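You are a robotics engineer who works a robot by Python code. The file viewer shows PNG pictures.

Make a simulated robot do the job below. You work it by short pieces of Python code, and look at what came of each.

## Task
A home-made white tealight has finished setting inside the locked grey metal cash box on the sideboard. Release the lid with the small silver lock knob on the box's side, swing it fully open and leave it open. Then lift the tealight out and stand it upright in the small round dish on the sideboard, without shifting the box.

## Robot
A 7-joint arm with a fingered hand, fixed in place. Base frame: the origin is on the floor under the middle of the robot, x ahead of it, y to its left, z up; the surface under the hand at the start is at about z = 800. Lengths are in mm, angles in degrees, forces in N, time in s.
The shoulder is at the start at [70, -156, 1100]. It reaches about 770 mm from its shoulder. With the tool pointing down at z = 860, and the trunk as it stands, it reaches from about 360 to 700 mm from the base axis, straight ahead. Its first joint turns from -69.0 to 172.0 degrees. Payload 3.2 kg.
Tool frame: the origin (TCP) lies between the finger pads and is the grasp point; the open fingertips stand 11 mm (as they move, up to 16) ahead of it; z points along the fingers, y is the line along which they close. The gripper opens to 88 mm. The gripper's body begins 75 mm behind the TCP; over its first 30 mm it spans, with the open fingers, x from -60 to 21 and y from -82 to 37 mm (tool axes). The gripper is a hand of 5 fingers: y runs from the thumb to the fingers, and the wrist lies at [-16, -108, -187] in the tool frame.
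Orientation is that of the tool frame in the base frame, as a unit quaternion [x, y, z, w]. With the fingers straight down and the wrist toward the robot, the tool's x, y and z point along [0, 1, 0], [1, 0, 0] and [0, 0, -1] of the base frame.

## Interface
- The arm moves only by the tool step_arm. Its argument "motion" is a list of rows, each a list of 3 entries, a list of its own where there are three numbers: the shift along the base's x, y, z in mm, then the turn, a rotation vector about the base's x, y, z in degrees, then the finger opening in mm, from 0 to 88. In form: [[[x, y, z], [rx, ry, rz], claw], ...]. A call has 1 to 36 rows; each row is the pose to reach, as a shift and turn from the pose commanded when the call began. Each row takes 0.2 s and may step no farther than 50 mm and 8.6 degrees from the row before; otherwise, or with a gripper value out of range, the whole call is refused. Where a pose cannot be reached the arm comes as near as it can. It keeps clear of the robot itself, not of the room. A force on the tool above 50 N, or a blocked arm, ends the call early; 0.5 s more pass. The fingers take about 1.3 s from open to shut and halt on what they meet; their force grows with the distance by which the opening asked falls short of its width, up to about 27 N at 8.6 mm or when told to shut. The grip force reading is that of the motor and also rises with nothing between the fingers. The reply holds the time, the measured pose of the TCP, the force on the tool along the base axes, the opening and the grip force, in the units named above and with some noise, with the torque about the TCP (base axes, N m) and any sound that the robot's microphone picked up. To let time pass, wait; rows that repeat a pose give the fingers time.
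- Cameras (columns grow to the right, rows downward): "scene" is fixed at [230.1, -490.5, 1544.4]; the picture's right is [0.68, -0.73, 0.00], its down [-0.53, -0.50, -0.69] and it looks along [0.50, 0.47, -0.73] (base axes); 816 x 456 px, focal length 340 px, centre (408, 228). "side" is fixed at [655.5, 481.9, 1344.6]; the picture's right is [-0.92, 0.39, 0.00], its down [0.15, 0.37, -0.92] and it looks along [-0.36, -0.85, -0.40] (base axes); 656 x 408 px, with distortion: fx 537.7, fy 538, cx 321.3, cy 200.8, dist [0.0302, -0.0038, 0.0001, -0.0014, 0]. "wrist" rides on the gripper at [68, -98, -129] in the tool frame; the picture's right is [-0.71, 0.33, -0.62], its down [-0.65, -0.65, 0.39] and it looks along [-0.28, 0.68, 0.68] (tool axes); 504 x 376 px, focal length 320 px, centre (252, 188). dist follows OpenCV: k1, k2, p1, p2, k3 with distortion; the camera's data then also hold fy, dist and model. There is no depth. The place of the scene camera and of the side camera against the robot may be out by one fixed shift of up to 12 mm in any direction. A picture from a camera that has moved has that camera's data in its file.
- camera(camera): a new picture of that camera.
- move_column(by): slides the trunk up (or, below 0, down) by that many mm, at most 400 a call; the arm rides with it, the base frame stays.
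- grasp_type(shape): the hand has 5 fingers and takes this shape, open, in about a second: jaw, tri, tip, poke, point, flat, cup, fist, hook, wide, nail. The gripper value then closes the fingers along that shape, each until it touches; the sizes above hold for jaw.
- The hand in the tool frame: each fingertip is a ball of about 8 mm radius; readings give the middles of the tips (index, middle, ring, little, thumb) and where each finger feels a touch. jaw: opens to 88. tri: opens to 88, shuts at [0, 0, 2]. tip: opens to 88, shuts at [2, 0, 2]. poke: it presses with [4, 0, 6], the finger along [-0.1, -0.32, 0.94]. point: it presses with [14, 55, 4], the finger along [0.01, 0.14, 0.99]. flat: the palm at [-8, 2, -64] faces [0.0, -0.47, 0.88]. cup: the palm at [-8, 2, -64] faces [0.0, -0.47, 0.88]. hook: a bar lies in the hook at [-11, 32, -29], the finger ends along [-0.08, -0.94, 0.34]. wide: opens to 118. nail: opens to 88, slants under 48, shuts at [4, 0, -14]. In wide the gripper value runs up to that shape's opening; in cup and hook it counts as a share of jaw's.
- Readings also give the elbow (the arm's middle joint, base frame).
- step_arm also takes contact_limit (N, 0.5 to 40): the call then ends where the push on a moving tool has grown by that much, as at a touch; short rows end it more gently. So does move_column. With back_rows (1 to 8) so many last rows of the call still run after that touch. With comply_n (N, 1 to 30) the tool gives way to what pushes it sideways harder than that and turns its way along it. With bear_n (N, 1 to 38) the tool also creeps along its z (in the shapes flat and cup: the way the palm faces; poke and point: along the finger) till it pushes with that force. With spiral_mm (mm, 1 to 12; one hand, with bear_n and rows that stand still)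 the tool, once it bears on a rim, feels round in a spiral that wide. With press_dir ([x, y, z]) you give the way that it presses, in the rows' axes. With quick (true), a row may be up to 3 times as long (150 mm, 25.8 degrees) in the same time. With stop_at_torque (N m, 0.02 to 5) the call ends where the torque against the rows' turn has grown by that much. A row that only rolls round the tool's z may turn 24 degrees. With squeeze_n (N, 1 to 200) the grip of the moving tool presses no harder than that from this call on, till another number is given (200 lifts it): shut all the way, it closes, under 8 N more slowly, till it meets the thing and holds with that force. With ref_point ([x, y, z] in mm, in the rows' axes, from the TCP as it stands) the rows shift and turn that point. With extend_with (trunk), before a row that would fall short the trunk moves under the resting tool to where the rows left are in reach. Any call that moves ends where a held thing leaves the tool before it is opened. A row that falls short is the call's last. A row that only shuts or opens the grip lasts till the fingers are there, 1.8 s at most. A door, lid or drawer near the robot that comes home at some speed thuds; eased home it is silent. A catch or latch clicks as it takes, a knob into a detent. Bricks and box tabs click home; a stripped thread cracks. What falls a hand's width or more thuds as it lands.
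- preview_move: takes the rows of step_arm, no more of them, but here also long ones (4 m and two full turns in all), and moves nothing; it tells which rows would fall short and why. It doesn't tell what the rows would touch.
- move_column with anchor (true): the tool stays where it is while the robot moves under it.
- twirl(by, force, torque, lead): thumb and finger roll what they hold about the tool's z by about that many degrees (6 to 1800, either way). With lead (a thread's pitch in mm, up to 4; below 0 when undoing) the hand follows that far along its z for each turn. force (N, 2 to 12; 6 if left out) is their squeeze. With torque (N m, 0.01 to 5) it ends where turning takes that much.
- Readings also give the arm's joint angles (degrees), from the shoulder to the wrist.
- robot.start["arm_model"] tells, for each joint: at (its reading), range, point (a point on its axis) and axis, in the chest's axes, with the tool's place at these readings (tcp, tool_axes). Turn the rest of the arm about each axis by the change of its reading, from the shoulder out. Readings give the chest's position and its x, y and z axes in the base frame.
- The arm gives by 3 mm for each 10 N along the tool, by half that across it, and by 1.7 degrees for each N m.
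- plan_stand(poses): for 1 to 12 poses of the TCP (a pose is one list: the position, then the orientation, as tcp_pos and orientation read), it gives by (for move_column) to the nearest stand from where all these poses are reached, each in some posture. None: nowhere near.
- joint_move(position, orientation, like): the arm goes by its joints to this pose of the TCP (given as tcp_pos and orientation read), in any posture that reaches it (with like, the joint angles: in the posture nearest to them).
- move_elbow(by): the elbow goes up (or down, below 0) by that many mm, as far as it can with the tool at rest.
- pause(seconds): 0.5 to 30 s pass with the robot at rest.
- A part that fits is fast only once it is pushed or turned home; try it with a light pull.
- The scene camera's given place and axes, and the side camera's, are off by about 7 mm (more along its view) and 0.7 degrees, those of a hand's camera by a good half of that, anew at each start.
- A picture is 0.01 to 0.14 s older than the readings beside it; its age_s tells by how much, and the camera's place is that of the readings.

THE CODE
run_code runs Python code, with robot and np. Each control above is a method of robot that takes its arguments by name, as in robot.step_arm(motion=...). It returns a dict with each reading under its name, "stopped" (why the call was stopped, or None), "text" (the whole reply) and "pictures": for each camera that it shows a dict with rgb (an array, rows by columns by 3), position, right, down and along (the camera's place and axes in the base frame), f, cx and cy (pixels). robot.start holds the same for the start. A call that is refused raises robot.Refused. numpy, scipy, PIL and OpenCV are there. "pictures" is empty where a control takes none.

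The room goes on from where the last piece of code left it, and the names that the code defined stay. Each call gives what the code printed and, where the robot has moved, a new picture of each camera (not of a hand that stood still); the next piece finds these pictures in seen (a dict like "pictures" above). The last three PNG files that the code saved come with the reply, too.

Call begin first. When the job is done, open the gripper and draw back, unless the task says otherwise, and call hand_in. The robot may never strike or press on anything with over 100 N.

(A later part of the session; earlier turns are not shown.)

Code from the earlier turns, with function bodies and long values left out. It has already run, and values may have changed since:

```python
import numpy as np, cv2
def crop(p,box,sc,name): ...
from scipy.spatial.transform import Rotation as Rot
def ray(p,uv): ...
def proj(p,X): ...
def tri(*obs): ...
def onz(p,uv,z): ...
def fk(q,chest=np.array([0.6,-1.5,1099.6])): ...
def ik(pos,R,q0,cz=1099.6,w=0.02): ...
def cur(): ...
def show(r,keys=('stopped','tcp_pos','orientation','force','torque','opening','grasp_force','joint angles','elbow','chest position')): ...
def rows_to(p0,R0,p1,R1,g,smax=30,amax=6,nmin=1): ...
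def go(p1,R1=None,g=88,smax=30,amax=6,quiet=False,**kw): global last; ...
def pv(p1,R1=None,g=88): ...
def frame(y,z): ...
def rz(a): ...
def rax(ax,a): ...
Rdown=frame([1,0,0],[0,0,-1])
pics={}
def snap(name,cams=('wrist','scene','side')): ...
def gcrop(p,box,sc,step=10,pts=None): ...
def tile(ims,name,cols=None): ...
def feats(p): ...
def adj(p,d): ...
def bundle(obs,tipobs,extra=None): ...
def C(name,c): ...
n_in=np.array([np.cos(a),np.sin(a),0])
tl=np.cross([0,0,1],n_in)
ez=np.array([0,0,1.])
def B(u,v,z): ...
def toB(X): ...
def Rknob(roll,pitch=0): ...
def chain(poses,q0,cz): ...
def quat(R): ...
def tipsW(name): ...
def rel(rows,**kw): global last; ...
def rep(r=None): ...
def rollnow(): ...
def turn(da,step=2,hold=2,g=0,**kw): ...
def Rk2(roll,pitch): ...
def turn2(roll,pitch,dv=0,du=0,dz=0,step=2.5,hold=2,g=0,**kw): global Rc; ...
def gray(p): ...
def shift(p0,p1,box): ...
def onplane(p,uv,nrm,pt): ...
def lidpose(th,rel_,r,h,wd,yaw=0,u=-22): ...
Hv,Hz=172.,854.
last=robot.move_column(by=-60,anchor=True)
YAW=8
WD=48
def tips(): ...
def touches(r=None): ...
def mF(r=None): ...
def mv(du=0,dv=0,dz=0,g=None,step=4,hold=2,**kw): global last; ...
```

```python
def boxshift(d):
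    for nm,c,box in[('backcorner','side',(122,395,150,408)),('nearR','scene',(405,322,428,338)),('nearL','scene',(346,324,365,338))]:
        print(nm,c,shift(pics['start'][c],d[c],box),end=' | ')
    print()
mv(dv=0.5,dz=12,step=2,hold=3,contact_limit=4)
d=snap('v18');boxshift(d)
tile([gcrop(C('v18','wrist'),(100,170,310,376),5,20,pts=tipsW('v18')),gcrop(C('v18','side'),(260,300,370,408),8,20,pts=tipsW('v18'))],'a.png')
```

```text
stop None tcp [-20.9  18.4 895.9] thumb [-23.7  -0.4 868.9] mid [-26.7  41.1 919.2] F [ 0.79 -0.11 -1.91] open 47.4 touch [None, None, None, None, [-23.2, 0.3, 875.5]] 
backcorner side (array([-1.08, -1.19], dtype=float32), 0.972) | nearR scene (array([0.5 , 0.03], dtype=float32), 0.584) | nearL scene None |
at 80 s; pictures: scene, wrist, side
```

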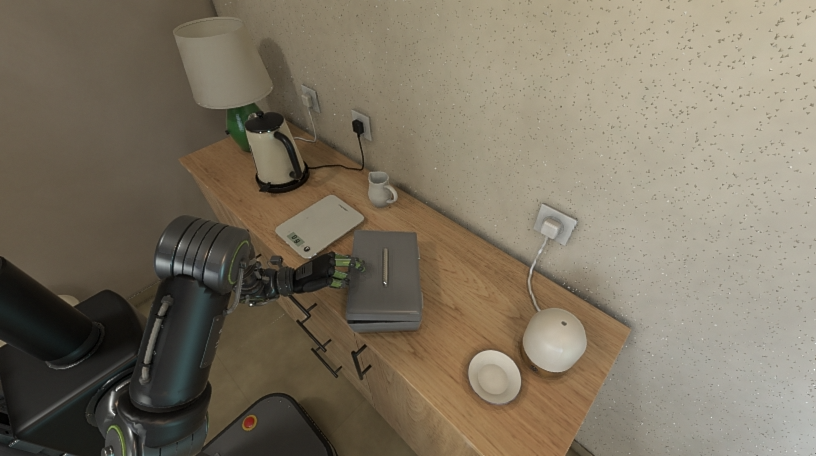

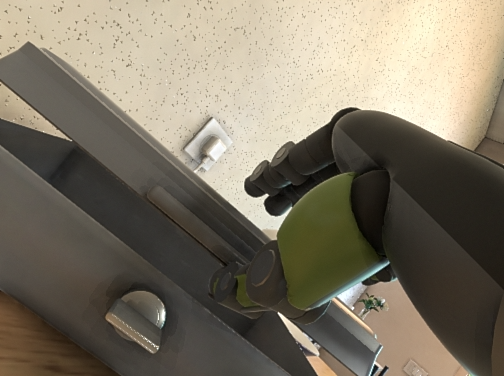

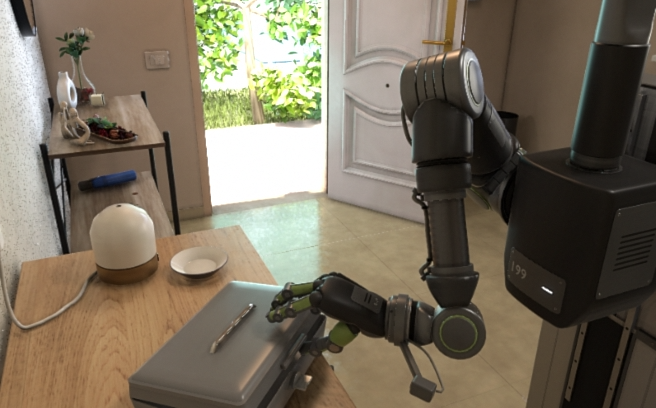

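```python
LS=dict(th=6.5,rel=31.5,r=173.,h=-4.,wd=WD)
def arc(th,rel_,r,wd=None,h=None,step=2.0,hold=3,**kw):
    global last,LS
    a=LS;b=dict(th=th,rel=rel_,r=r,h=a['h'] if h is None else h,wd=a['wd'] if wd is None else wd)
    n=max(1,int(np.ceil(max(abs(b['th']-a['th'])/step,abs(b['rel']-a['rel'])/4,abs(b['r']-a['r'])/3))))
    f=lambda c:lidpose(c['th'],c['rel'],c['r'],c['h'],c['wd'],YAW,-23)
    p0,R0=f(a);rows=[]
    for i in range(1,n+1):
        c={k:a[k]+(b[k]-a[k])*i/n for k in a};p,R=f(c)
        rows.append([(p-p0).tolist(),np.degrees(Rot.from_matrix(R@R0.T).as_rotvec()).tolist(),float(c['wd'] if wd is None else a['wd'] if i==1 and False else c['wd'])])
    rows+=[rows[-1]]*hold
    pr=robot.preview_move(motion=rows[:n])['text'].split('\n')[0]
    if 'every row' not in pr: print('PREVIEW',pr);return None
    last=robot.step_arm(motion=rows,**kw)
    if last['stopped'] is None: LS=b
    t=tips();T=t[4];dv,dz=Hv-T[1],T[2]-Hz
    print('stop',last['stopped'],'thumb',T,'r',round(np.hypot(dv,dz),1),'ang',round(np.degrees(np.arctan2(dz,dv)),1),'mid',t[1],'F',mF(),'open',last['opening'],'touch',touches(),last.get('heard',''),np.round(last['joint angles']).astype(int).tolist())
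    return last
r=arc(18,29,172.3,contact_limit=4)
if r and not r['stopped']: r=arc(30,26,171.5,contact_limit=4)
d=snap('v19')
tile([gcrop(C('v19','wrist'),(100,170,310,376),5,20,pts=tipsW('v19')),gcrop(C('v19','side'),(210,240,370,408),6,20,pts=tipsW('v19'))],'b.png')
```

```text
stop None thumb [-23.2   6.3 906.6] r 173.8 ang 17.6 mid [-25.8  54.2 949.1] F [ 0.21 -0.08 -1.76] open 47.8 touch [None, None, None, None, [-23.6, 9.1, 912.3]]  [148, 1, 43, 126, 71, 92, -34]
stop None thumb [-25.6  21.2 937.2] r 172.2 ang 28.9 mid [-26.5  76.4 973.6] F [ 0.09 -2.25 -0.85] open 47.7 touch [None, None, None, None, [-24.2, 26.6, 943.1]]  [154, 12, 43, 125, 75, 84, -48]
at 85 s; pictures: scene, wrist, side
```

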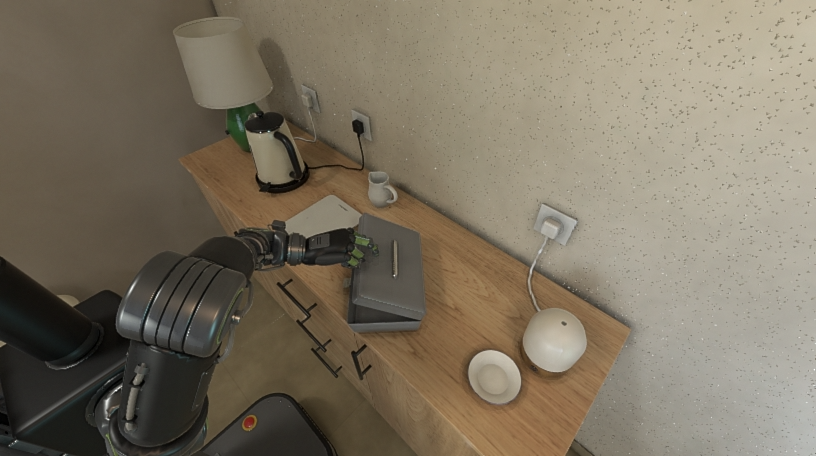

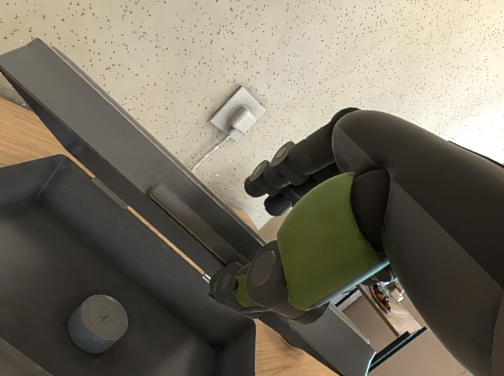

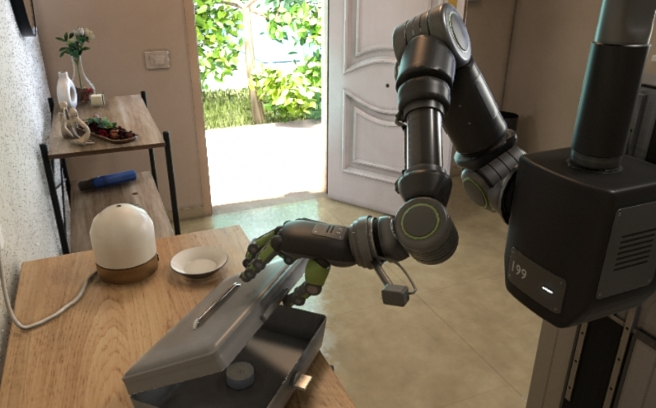

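```python
r=arc(45,22,171.3,contact_limit=4)
if r and not r['stopped']: r=arc(60,16,171,contact_limit=4)
d=snap('v20')
tile([gcrop(C('v20','wrist'),(100,170,310,376),4,20,pts=tipsW('v20')),gcrop(C('v20','side'),(170,180,330,348),5,20,pts=tipsW('v20'))],'b.png')
```

```text
stop None thumb [-24.8  48.  976.5] r 174.3 ang 44.7 mid [-25.9 108.1 999.9] F [ 0.23 -0.65 -0.72] open 47.5 touch [None, None, None, None, [-25.3, 53.9, 980.5]]  [156, 23, 42, 118, 82, 78, -67]
stop None thumb [ -24.3   82.  1001.9] r 173.1 ang 58.7 mid [ -24.3  144.2 1018.1] F [ 0.58 -0.92  0.41] open 47.2 touch [None, None, None, None, [-24.2, 87.7, 1002.9]]  [155, 29, 42, 106, 88, 76, -83]
at 90 s; pictures: scene, wrist, side, b.png
```

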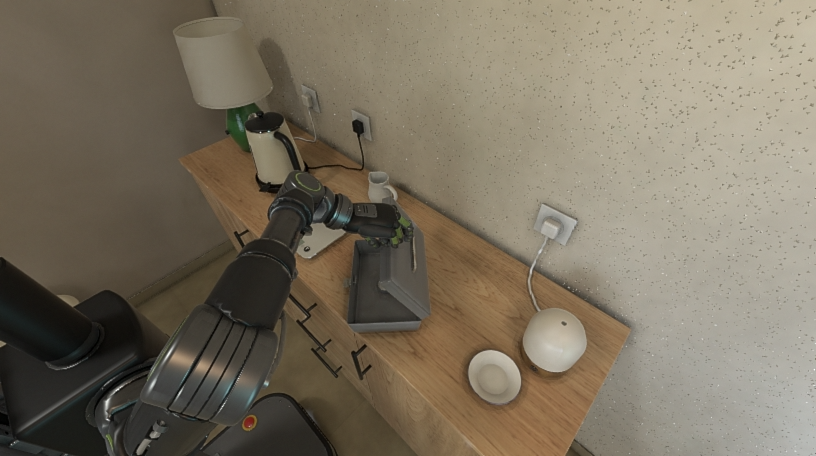

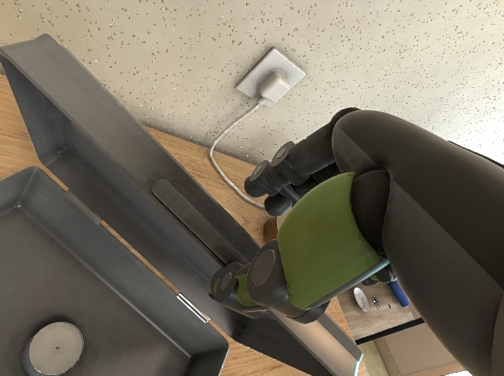

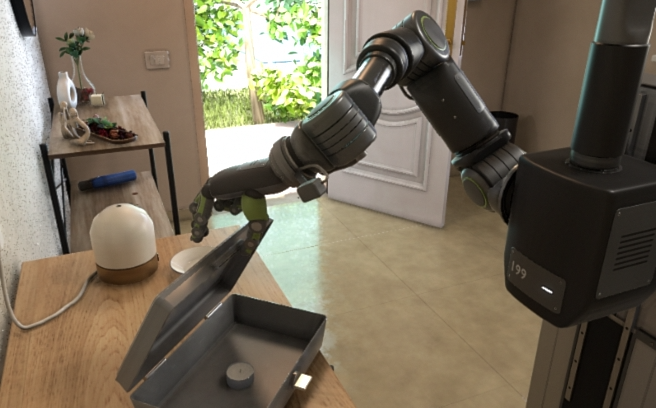

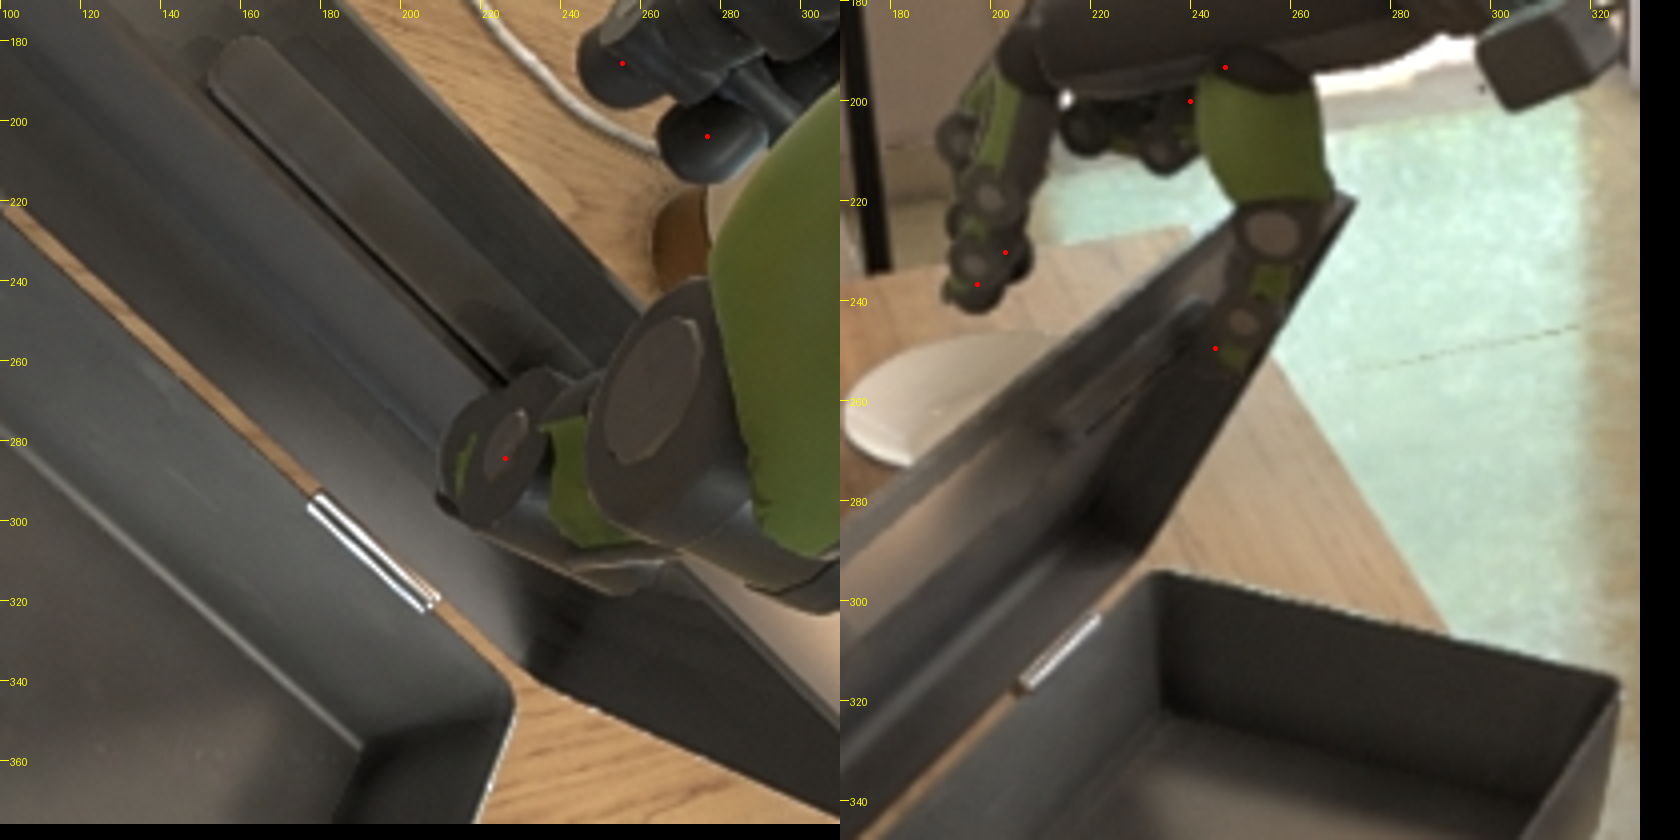

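```python
r=arc(61,12,156,contact_limit=5)
d=snap('v21')
tile([gcrop(C('v21','wrist'),(100,170,310,376),4,20,pts=tipsW('v21')),gcrop(C('v21','side'),(170,180,330,348),5,20,pts=tipsW('v21'))],'b.png')
```

```text
stop None thumb [-23.8  90.6 989.6] r 158.2 ang 59.0 mid [ -23.8  153.7 1008. ] F [ 0.05 -0.4  -0.22] open 48.5 touch [None, None, None, None, [-24.6, 93.7, 999.2]]  [154, 28, 40, 108, 84, 74, -80]
at 93 s; pictures: scene, wrist, side, b.png
```

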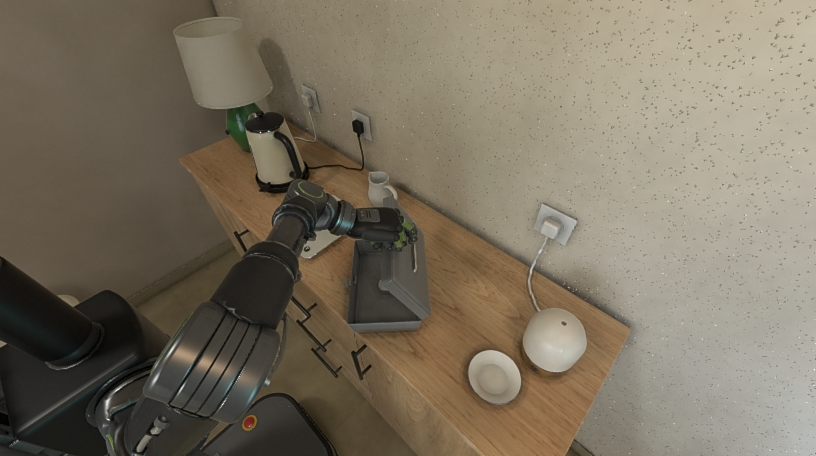

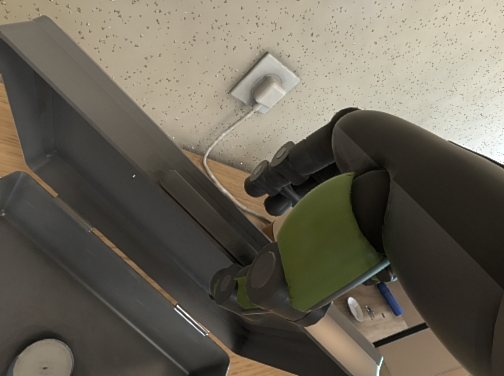

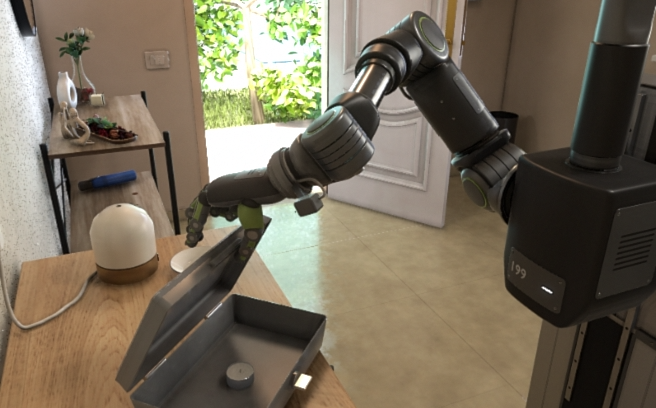

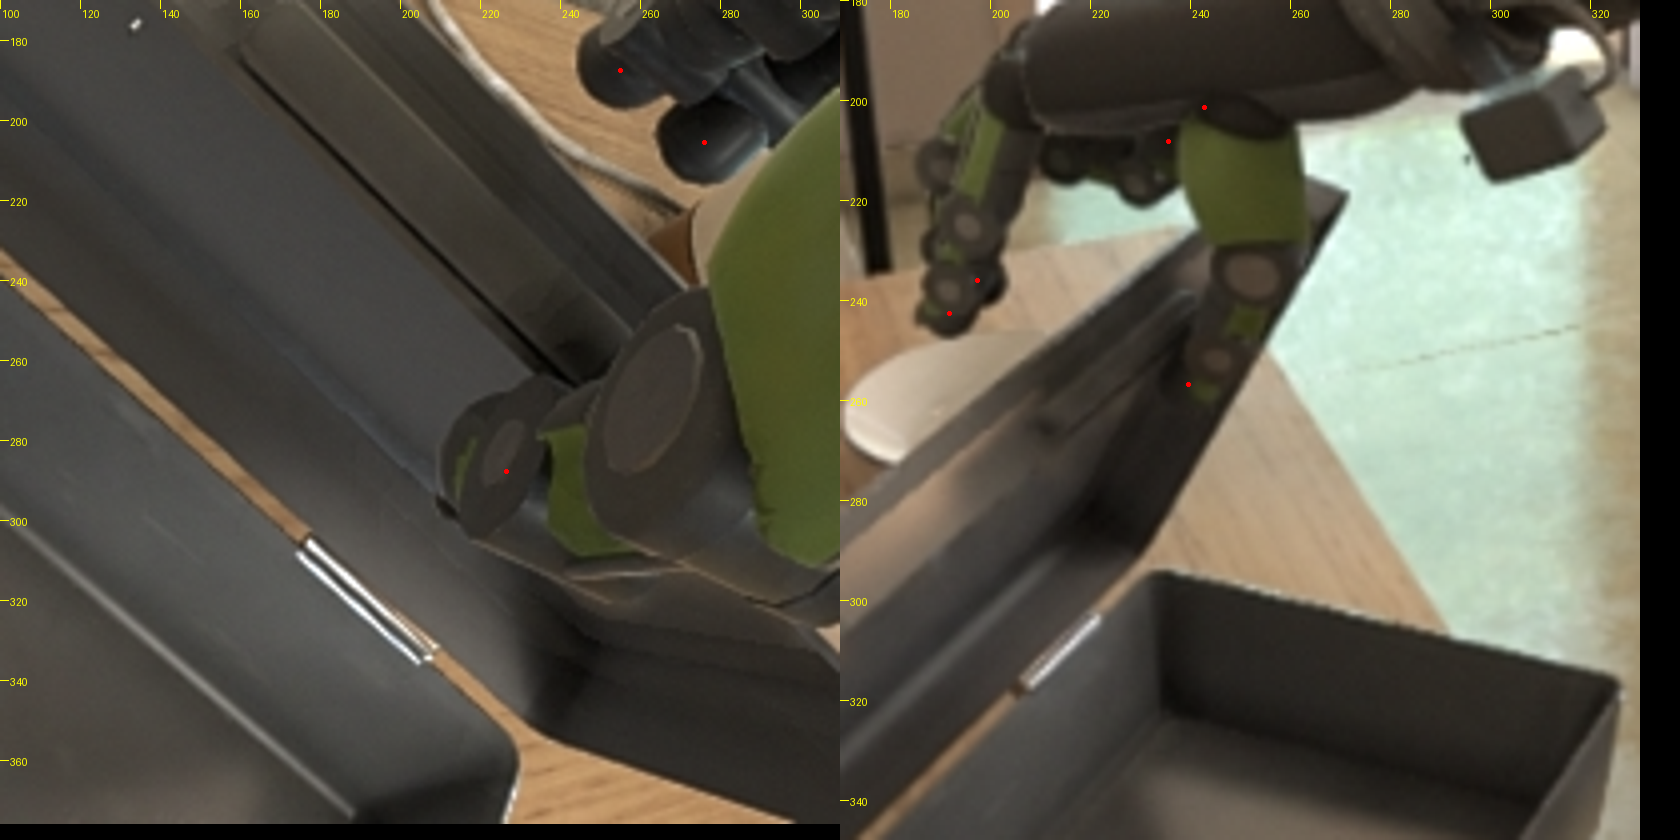

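```python
last=robot.move_column(by=120,anchor=True);rep();print(tips(),last['chest position'])
r=arc(66,8,154,wd=34,contact_limit=4)
if r and not r['stopped']: r=arc(78,4,154,contact_limit=3)
if r and not r['stopped']: r=arc(87,0,154,contact_limit=2.5)
d=snap('v22')
tile([gcrop(C('v22','wrist'),(100,120,310,326),4,20,pts=tipsW('v22')),gcrop(C('v22','side'),(100,160,260,328),5,20,pts=tipsW('v22'))],'b.png')
```

```text
stop None | uvz [ -18.8  121.6 1001.5] F uvz [ 0.1 -0.3 -0.4] T uvz [-0.    0.01 -0.01] open 46.4 gf 0.0 q [143, 24, 34, 114, 71, 68, -60]
    {'touch': [None, None, None, None, [-0.7, -28.4, -7.5]]}
[array([  -5.3,  150.2, 1007.9]), array([ -23.3,  153.6, 1008.2]), array([ -48.4,  107. , 1046.7]), array([ -64.3,  105.1, 1050.2]), array([-23.3,  90.7, 989.8])] [1.2, -0.9, 1143.7]
stop None thumb [-22.6 110.4 997.1] r 155.8 ang 66.7 mid [ -26.4  151.9 1007.3] F [ 0.11 -0.14 -0.1 ] open 27.2 touch [None, None, None, None, [-22.1, 111.5, 1010.0]]  [143, 25, 33, 113, 72, 67, -62]
stop stopped in row 8: the held thing left the tool; the commanded pose is now the measured one thumb [ -25.2  133.  1004.4] r 155.4 ang 75.5 mid [ -27.5  185.  1010.5] F [-0.76 -0.21  0.42] open 32.4 touch None  [142, 30, 34, 104, 80, 63, -78]
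at 99 s; pictures: scene, wrist, side, b.png
```

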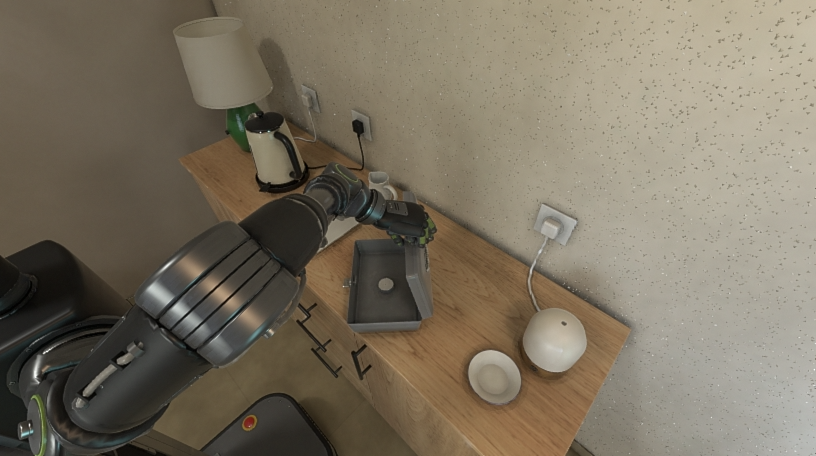

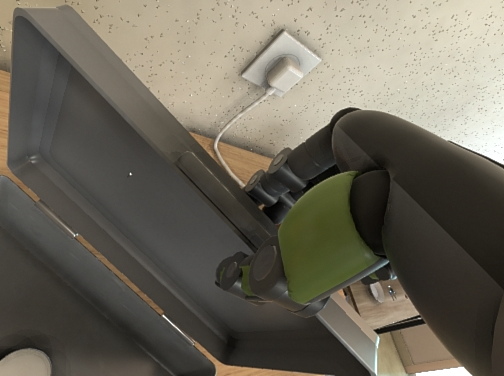

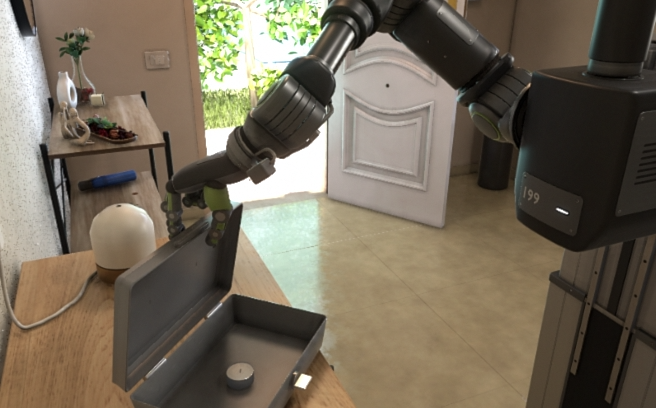

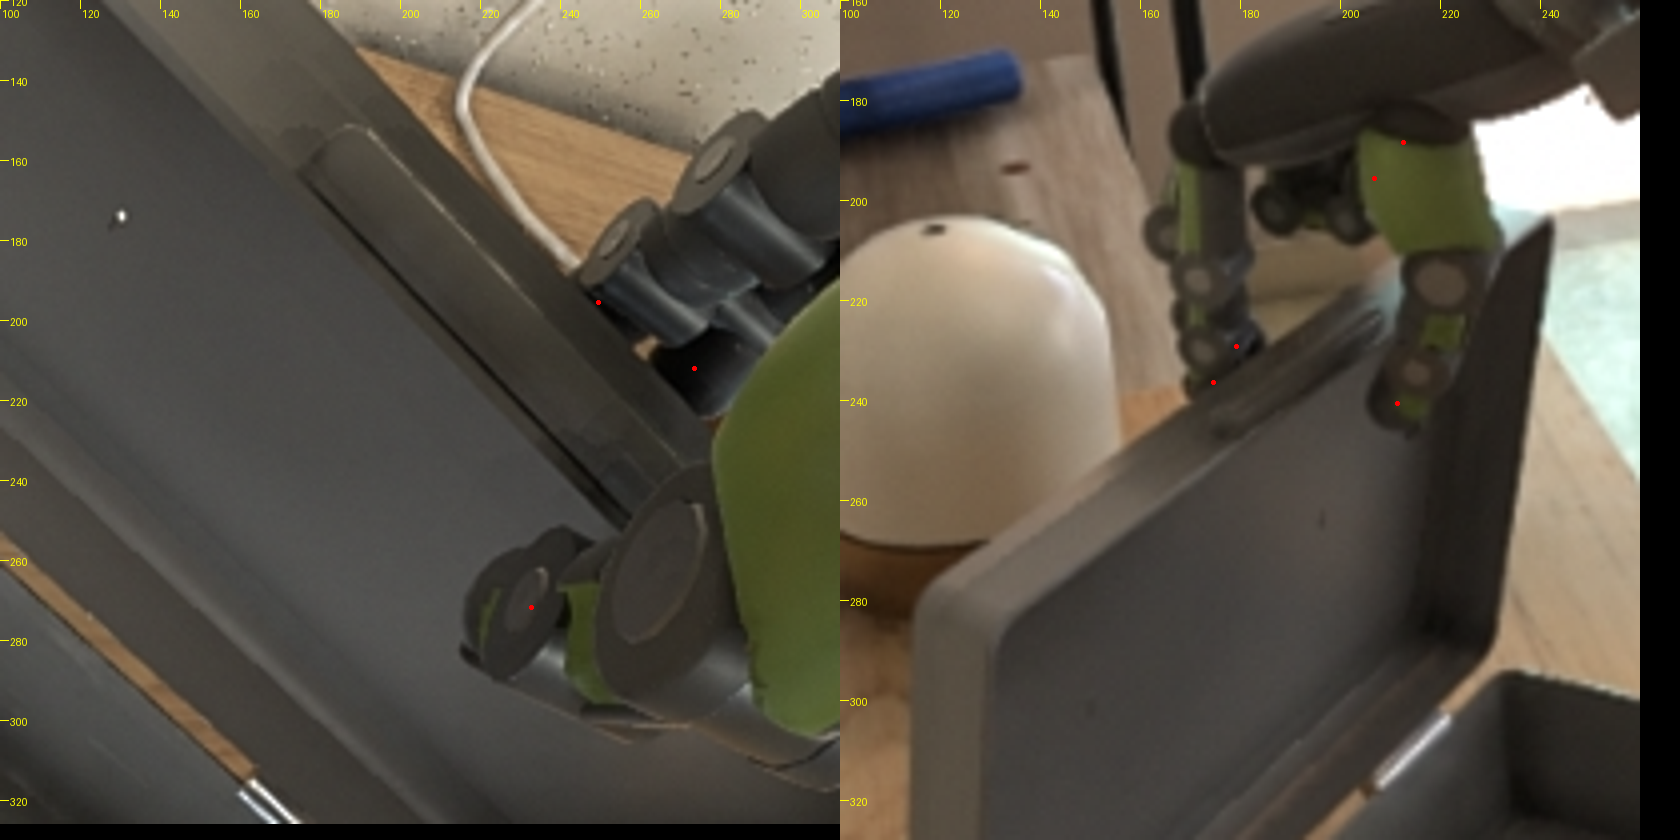

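```python
LS=dict(th=77.5,rel=4,r=154,h=-4,wd=34)
r=arc(88,0,154,step=1.5,contact_limit=2.5)
if r and not r['stopped']: r=arc(96,-3,154,step=1.5,contact_limit=2.5)
d=snap('v23')
tile([gcrop(C('v23','wrist'),(100,120,310,326),4,20,pts=tipsW('v23')),gcrop(C('v23','side'),(50,160,250,408),4,20,pts=tipsW('v23'))],'b.png')
```

```text
stop None thumb [ -25.8  162.4 1011. ] r 157.3 ang 86.5 mid [ -28.3  214.7 1011.2] F [-0.21  0.54  0.23] open 33.7 touch None  [138, 32, 35, 94, 88, 62, -91]
stop None thumb [ -26.   181.9 1010.3] r 156.6 ang 93.6 mid [ -28.6  234.  1006.2] F [ 0.19  0.91 -0.13] open 34.8 touch [[-8.9, 225.0, 1012.3], None, None, None, None]  [133, 32, 38, 84, 95, 62, -101]
at 103 s; pictures: scene, wrist, side, b.png
```

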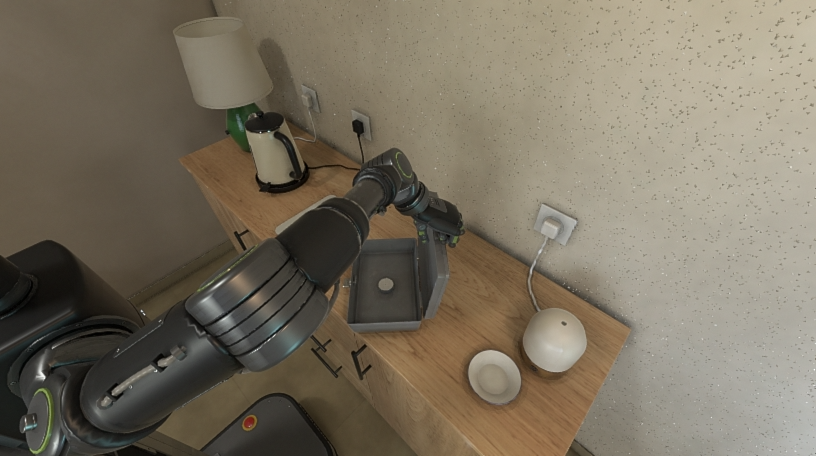

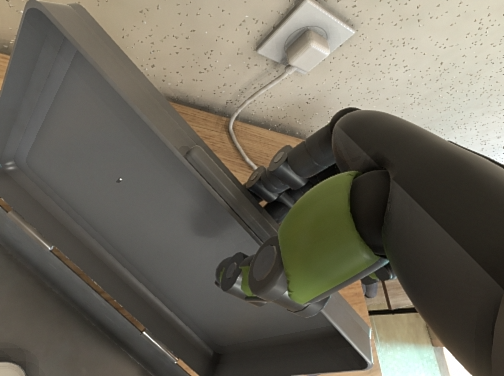

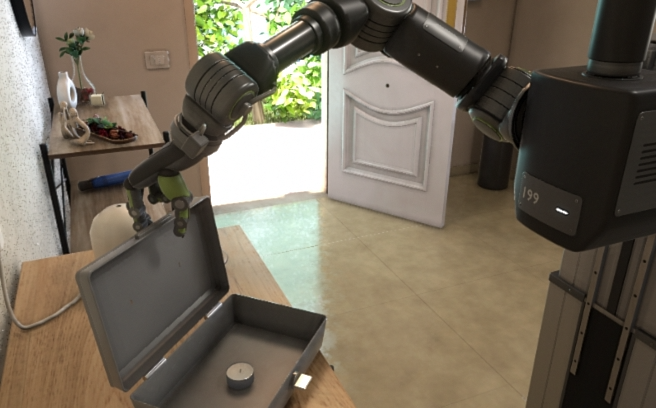

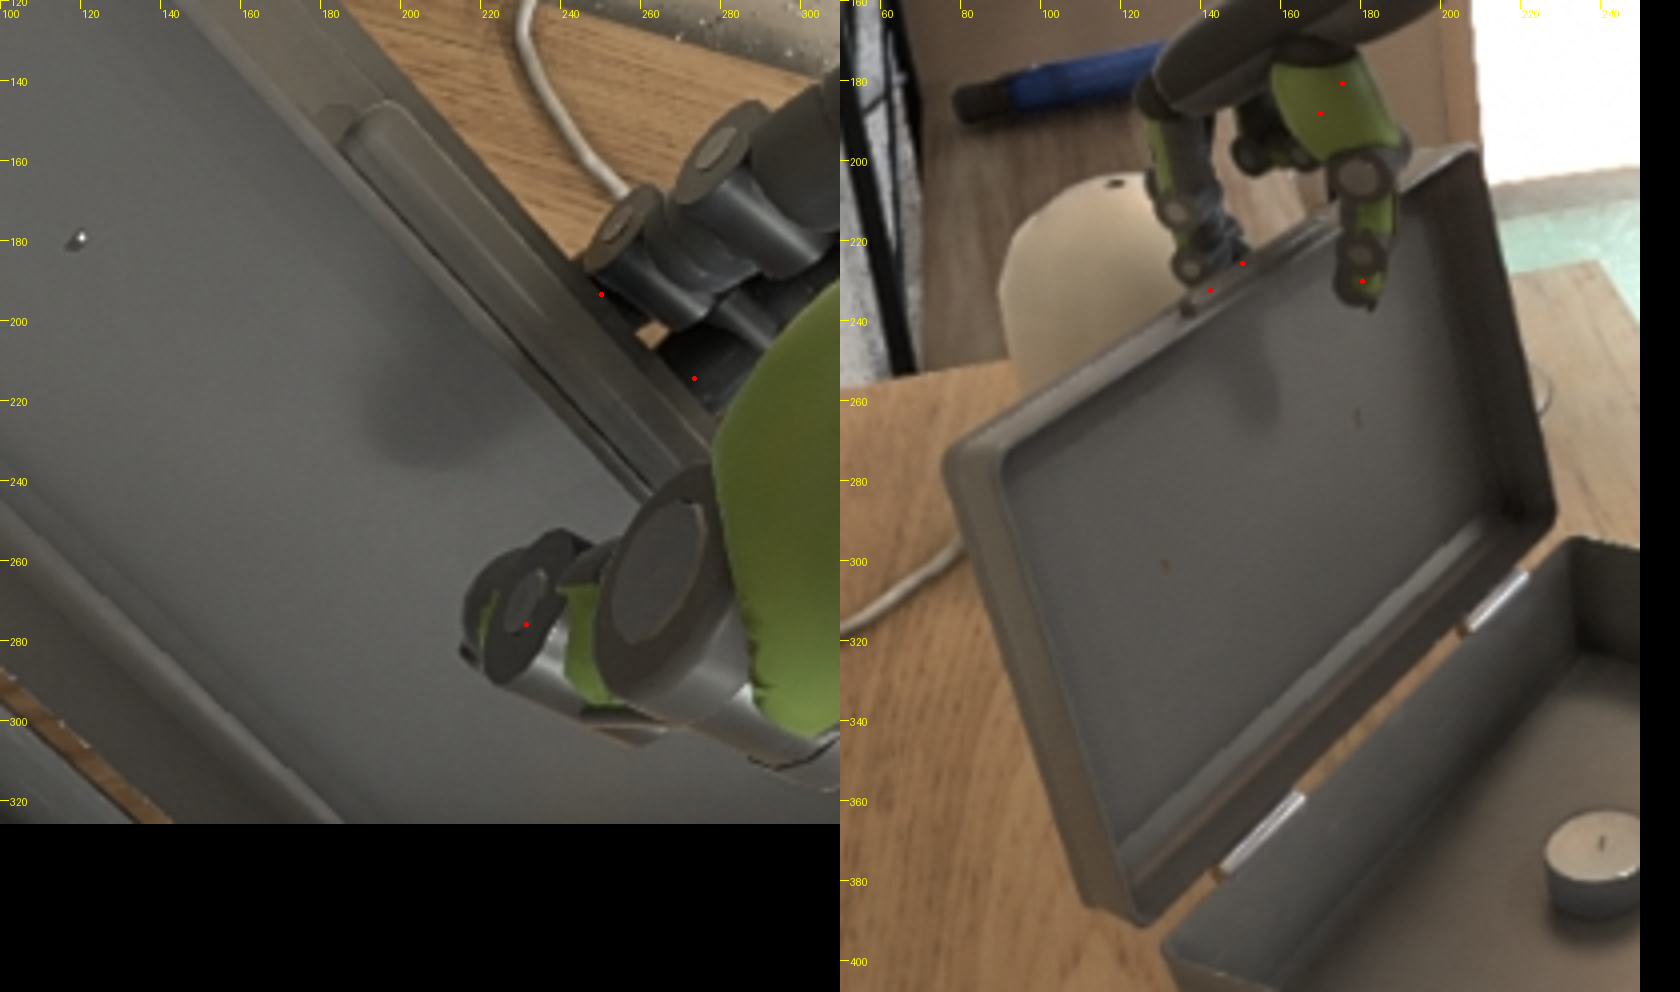

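```python
r=arc(96,-1,146,wd=42,contact_limit=2.5)
for th in(99,102,105,108):
    if not r or r['stopped'] or not r.get('touch'):break
    r=arc(th,-1,146,step=1,contact_limit=2)
d=snap('v24')
tile([gcrop(C('v24','wrist'),(100,120,310,326),4,20,pts=tipsW('v24')),gcrop(C('v24','side'),(20,160,250,408),4,20,pts=tipsW('v24'))],'b.png')
```

```text
stop None thumb [ -24.2  181.3 1003. ] r 149.3 ang 93.6 mid [-25.1 240.9 996.4] F [-0.23  1.54  0.01] open 44.0 touch [[-6.4, 231.2, 1010.1], None, None, None, None]  [131, 32, 38, 81, 97, 62, -104]
stop None thumb [ -23.7  189.8 1002.4] r 149.5 ang 96.8 mid [-24.7 249.  992.5] F [ 0.19  1.22 -0.6 ] open 44.3 touch [[-6.2, 239.6, 1007.1], None, None, None, None]  [128, 32, 40, 76, 101, 63, -109]
stop None thumb [-23.2 196.8 998.9] r 147.0 ang 99.7 mid [-24.4 255.5 986.6] F [-0.11  0.17  0.06] open 42.7 touch None  [125, 32, 42, 70, 104, 65, -114]
at 108 s; pictures: scene, wrist, side, b.png
```

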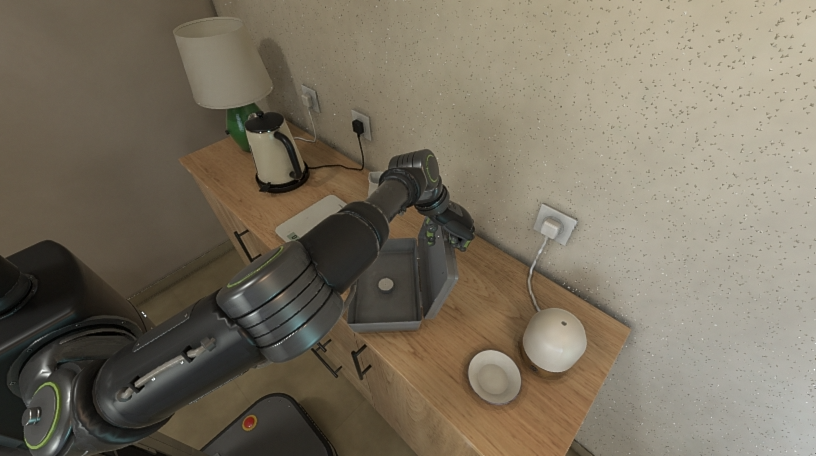

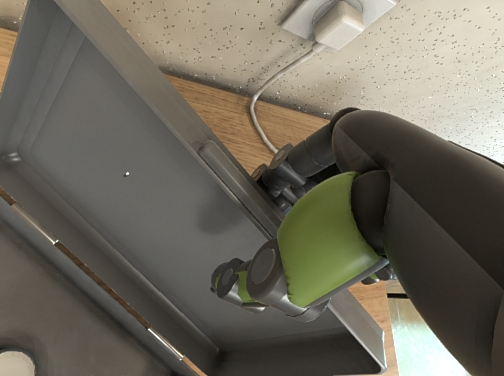

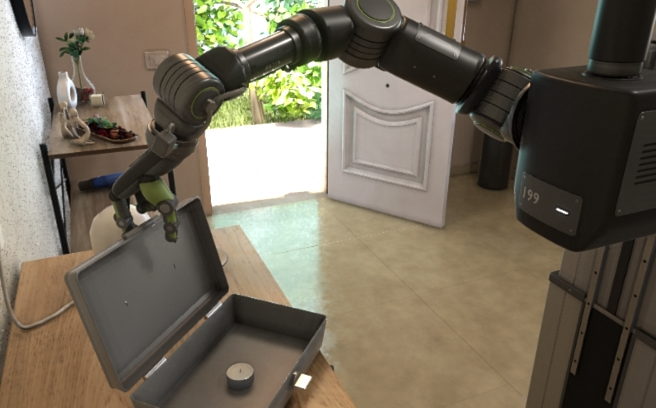

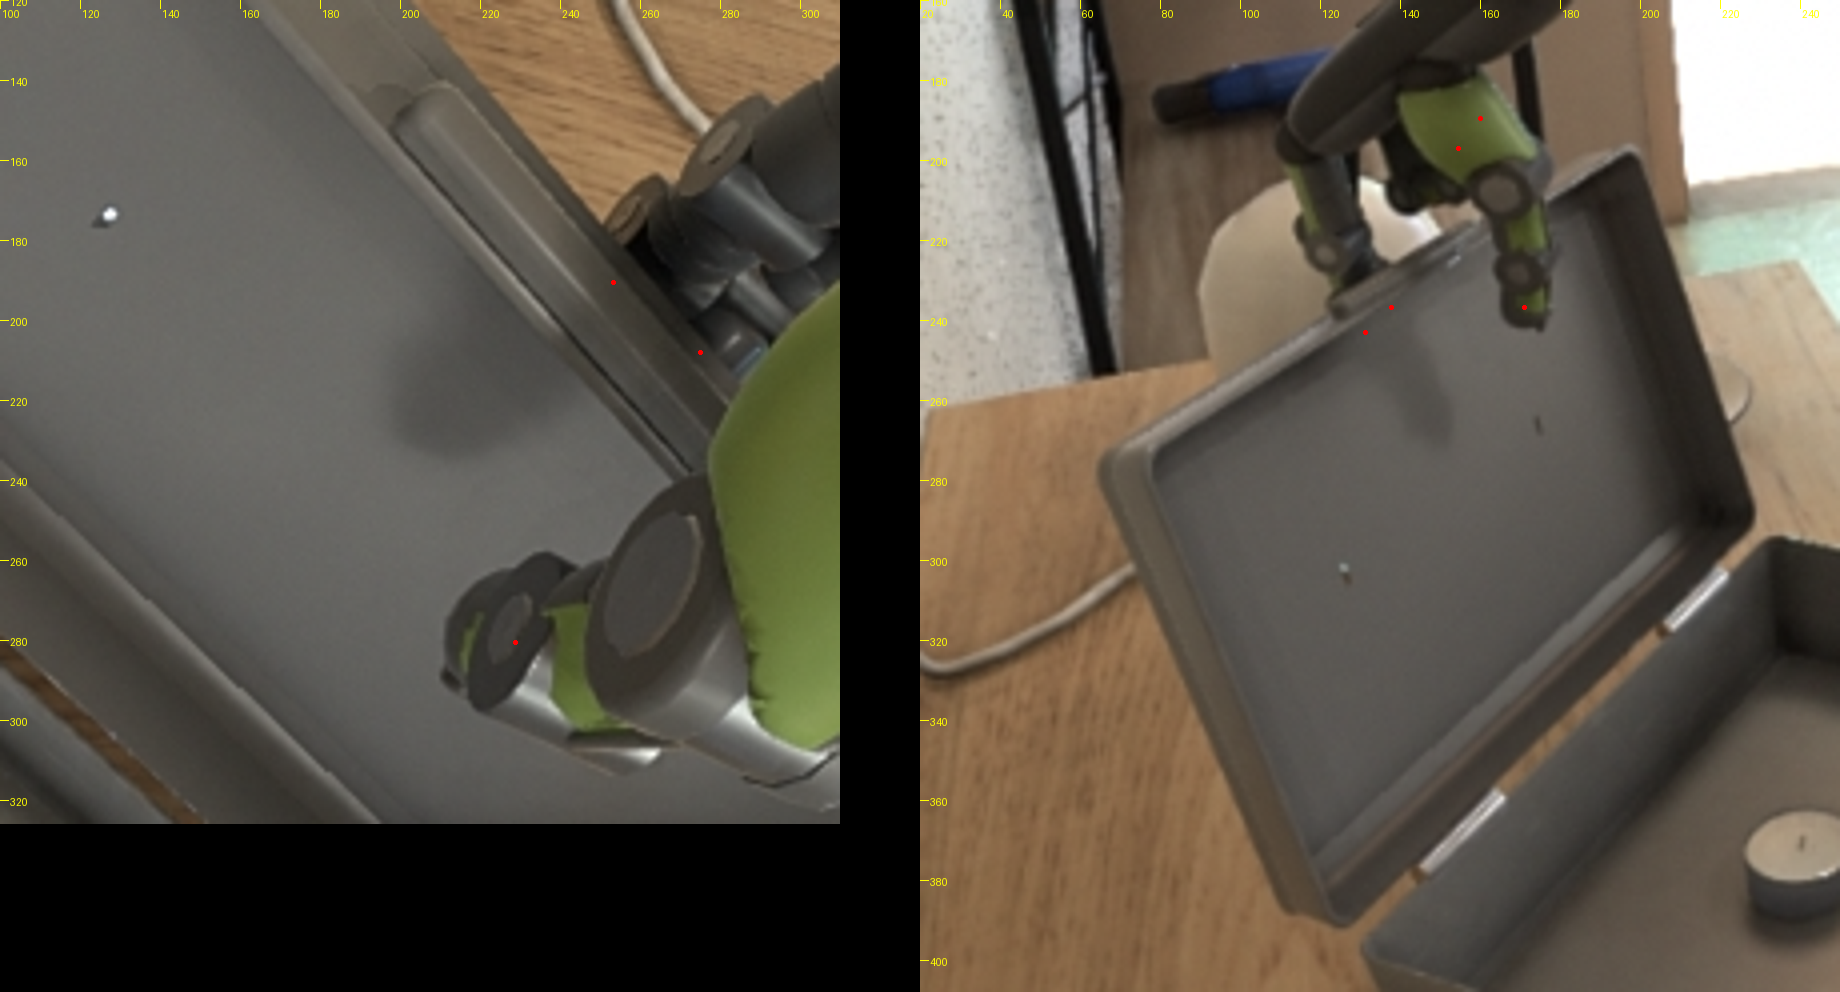

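```python
r=arc(103.5,-1,146,step=1,contact_limit=2)
d=snap('v25');print('lid corner shift',shift(pics['v24']['side'],d['side'],(55,260,100,320)))
r=arc(103.5,-1,205,contact_limit=3)
d=snap('v26');print('lid corner shift',shift(pics['v24']['side'],d['side'],(55,260,100,320)))
print('lid angle',[np.degrees(np.arctan2(q[2]-Hz,Hv-q[1])).round(1) for q in[onplane(C('v26','side'),(77.5,277),tl,B(121,0,0))]],onplane(C('v26','side'),(77.5,277),tl,B(121,0,0)),onplane(C('v26','side'),(126,391),tl,B(121,0,0)))
```

```text
stop None thumb [-23.9 201.  999.7] r 148.6 ang 101.3 mid [-25.1 259.3 985.6] F [-0.27  0.15  0.22] open 42.3 touch None  [123, 32, 43, 67, 106, 66, -116]
lid corner shift (array([-0.03,  0.02], dtype=float32), 0.999)
stop None thumb [ -24.5  216.3 1057. ] r 207.8 ang 102.3 mid [ -25.7  274.6 1042.9] F [-0.22 -0.47  0.12] open 42.3 touch None  [125, 29, 46, 57, 109, 73, -124]
lid corner shift (array([ 0.04, -0.07], dtype=float32), 0.99)
lid angle [np.float64(105.5)] [ 121.   216.2 1013.5] [121.  174.6 860.3]
at 114 s; pictures: scene, wrist, side
```

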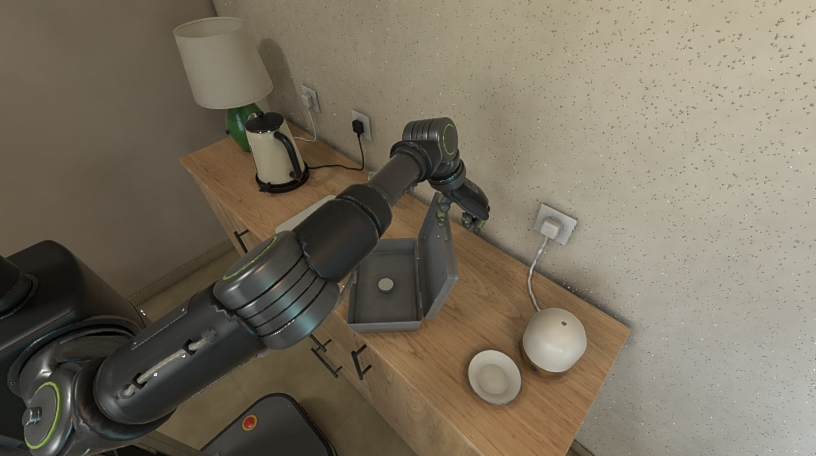

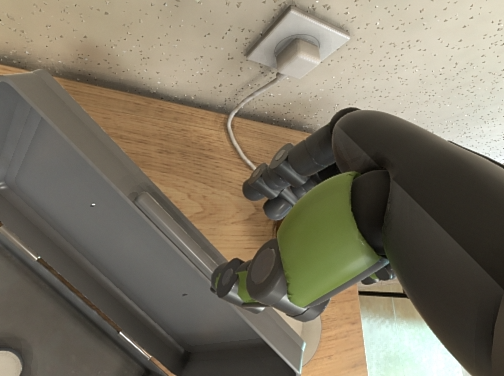

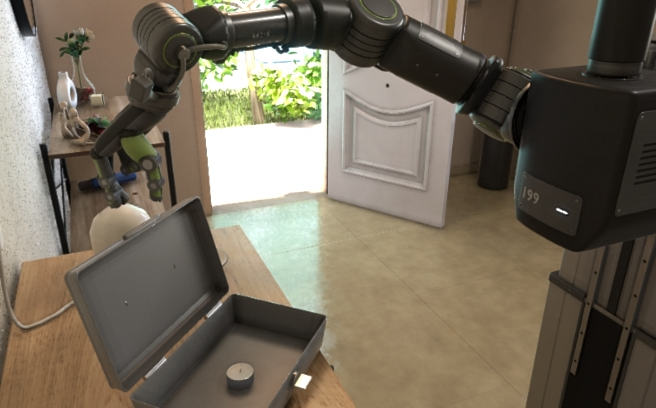

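```python
T0=tri((C('v26','scene'),(385.6,284.4)),(C('v26','side'),(240,371)),(C('v20','wrist'),(56,349)),(C('v19','wrist'),(104.5,317)));print(T0,toB(T0[0]))
mv(dz=25,g=42,step=10,hold=0)
Rg=rz(-30)@Rdown
go(B(0,70,1075),Rg,g=60,smax=20,amax=4,quiet=True);rep()
go(B(0,60,960),Rg,g=60,smax=20,amax=4,quiet=True);rep()
d=snap('v27')
tile([gcrop(C('v27','wrist'),(60,150,260,350),4,20,pts=[T0[0]]),gcrop(C('v27','side'),(215,350,265,400),10,10,pts=[T0[0]]),gcrop(C('v26','scene'),(365,265,405,305),12,10,pts=[T0[0]])],'b.png',2)
```

```text
(array([ 531.5, -100.9,  821.3]), [0.8, 1.0, 0.3, 0.8]) [ -0.5  88.  821.3]
stop None tcp [ -21.3  242.5 1077.1] thumb [ -25.2  213.3 1081.6] mid [ -26.4  271.6 1067.5] F [-0.07 -0.64 -0.1 ] open 42.3 touch None 
stop None | uvz [  -1.    70.6 1074.9] F uvz [-0.5  0.5  0.1] T uvz [0. 0. 0.] open 57.4 gf 0.1 q [148, 29, 46, 105, 97, 71, -89]
    {"joints allow a turn about the tool's z of": [90.0, -60.0]}
stop None | uvz [  0.9  56.6 961.6] F uvz [0.7 0.3 1.1] T uvz [-0.02 -0.02 -0.02] open 57.4 gf 0.0 q [138, 24, 39, 112, 84, 62, -71]
    {"joints allow a turn about the tool's z of": [120.0, -70.0]}
at 119 s; pictures: scene, wrist, side, b.png
```

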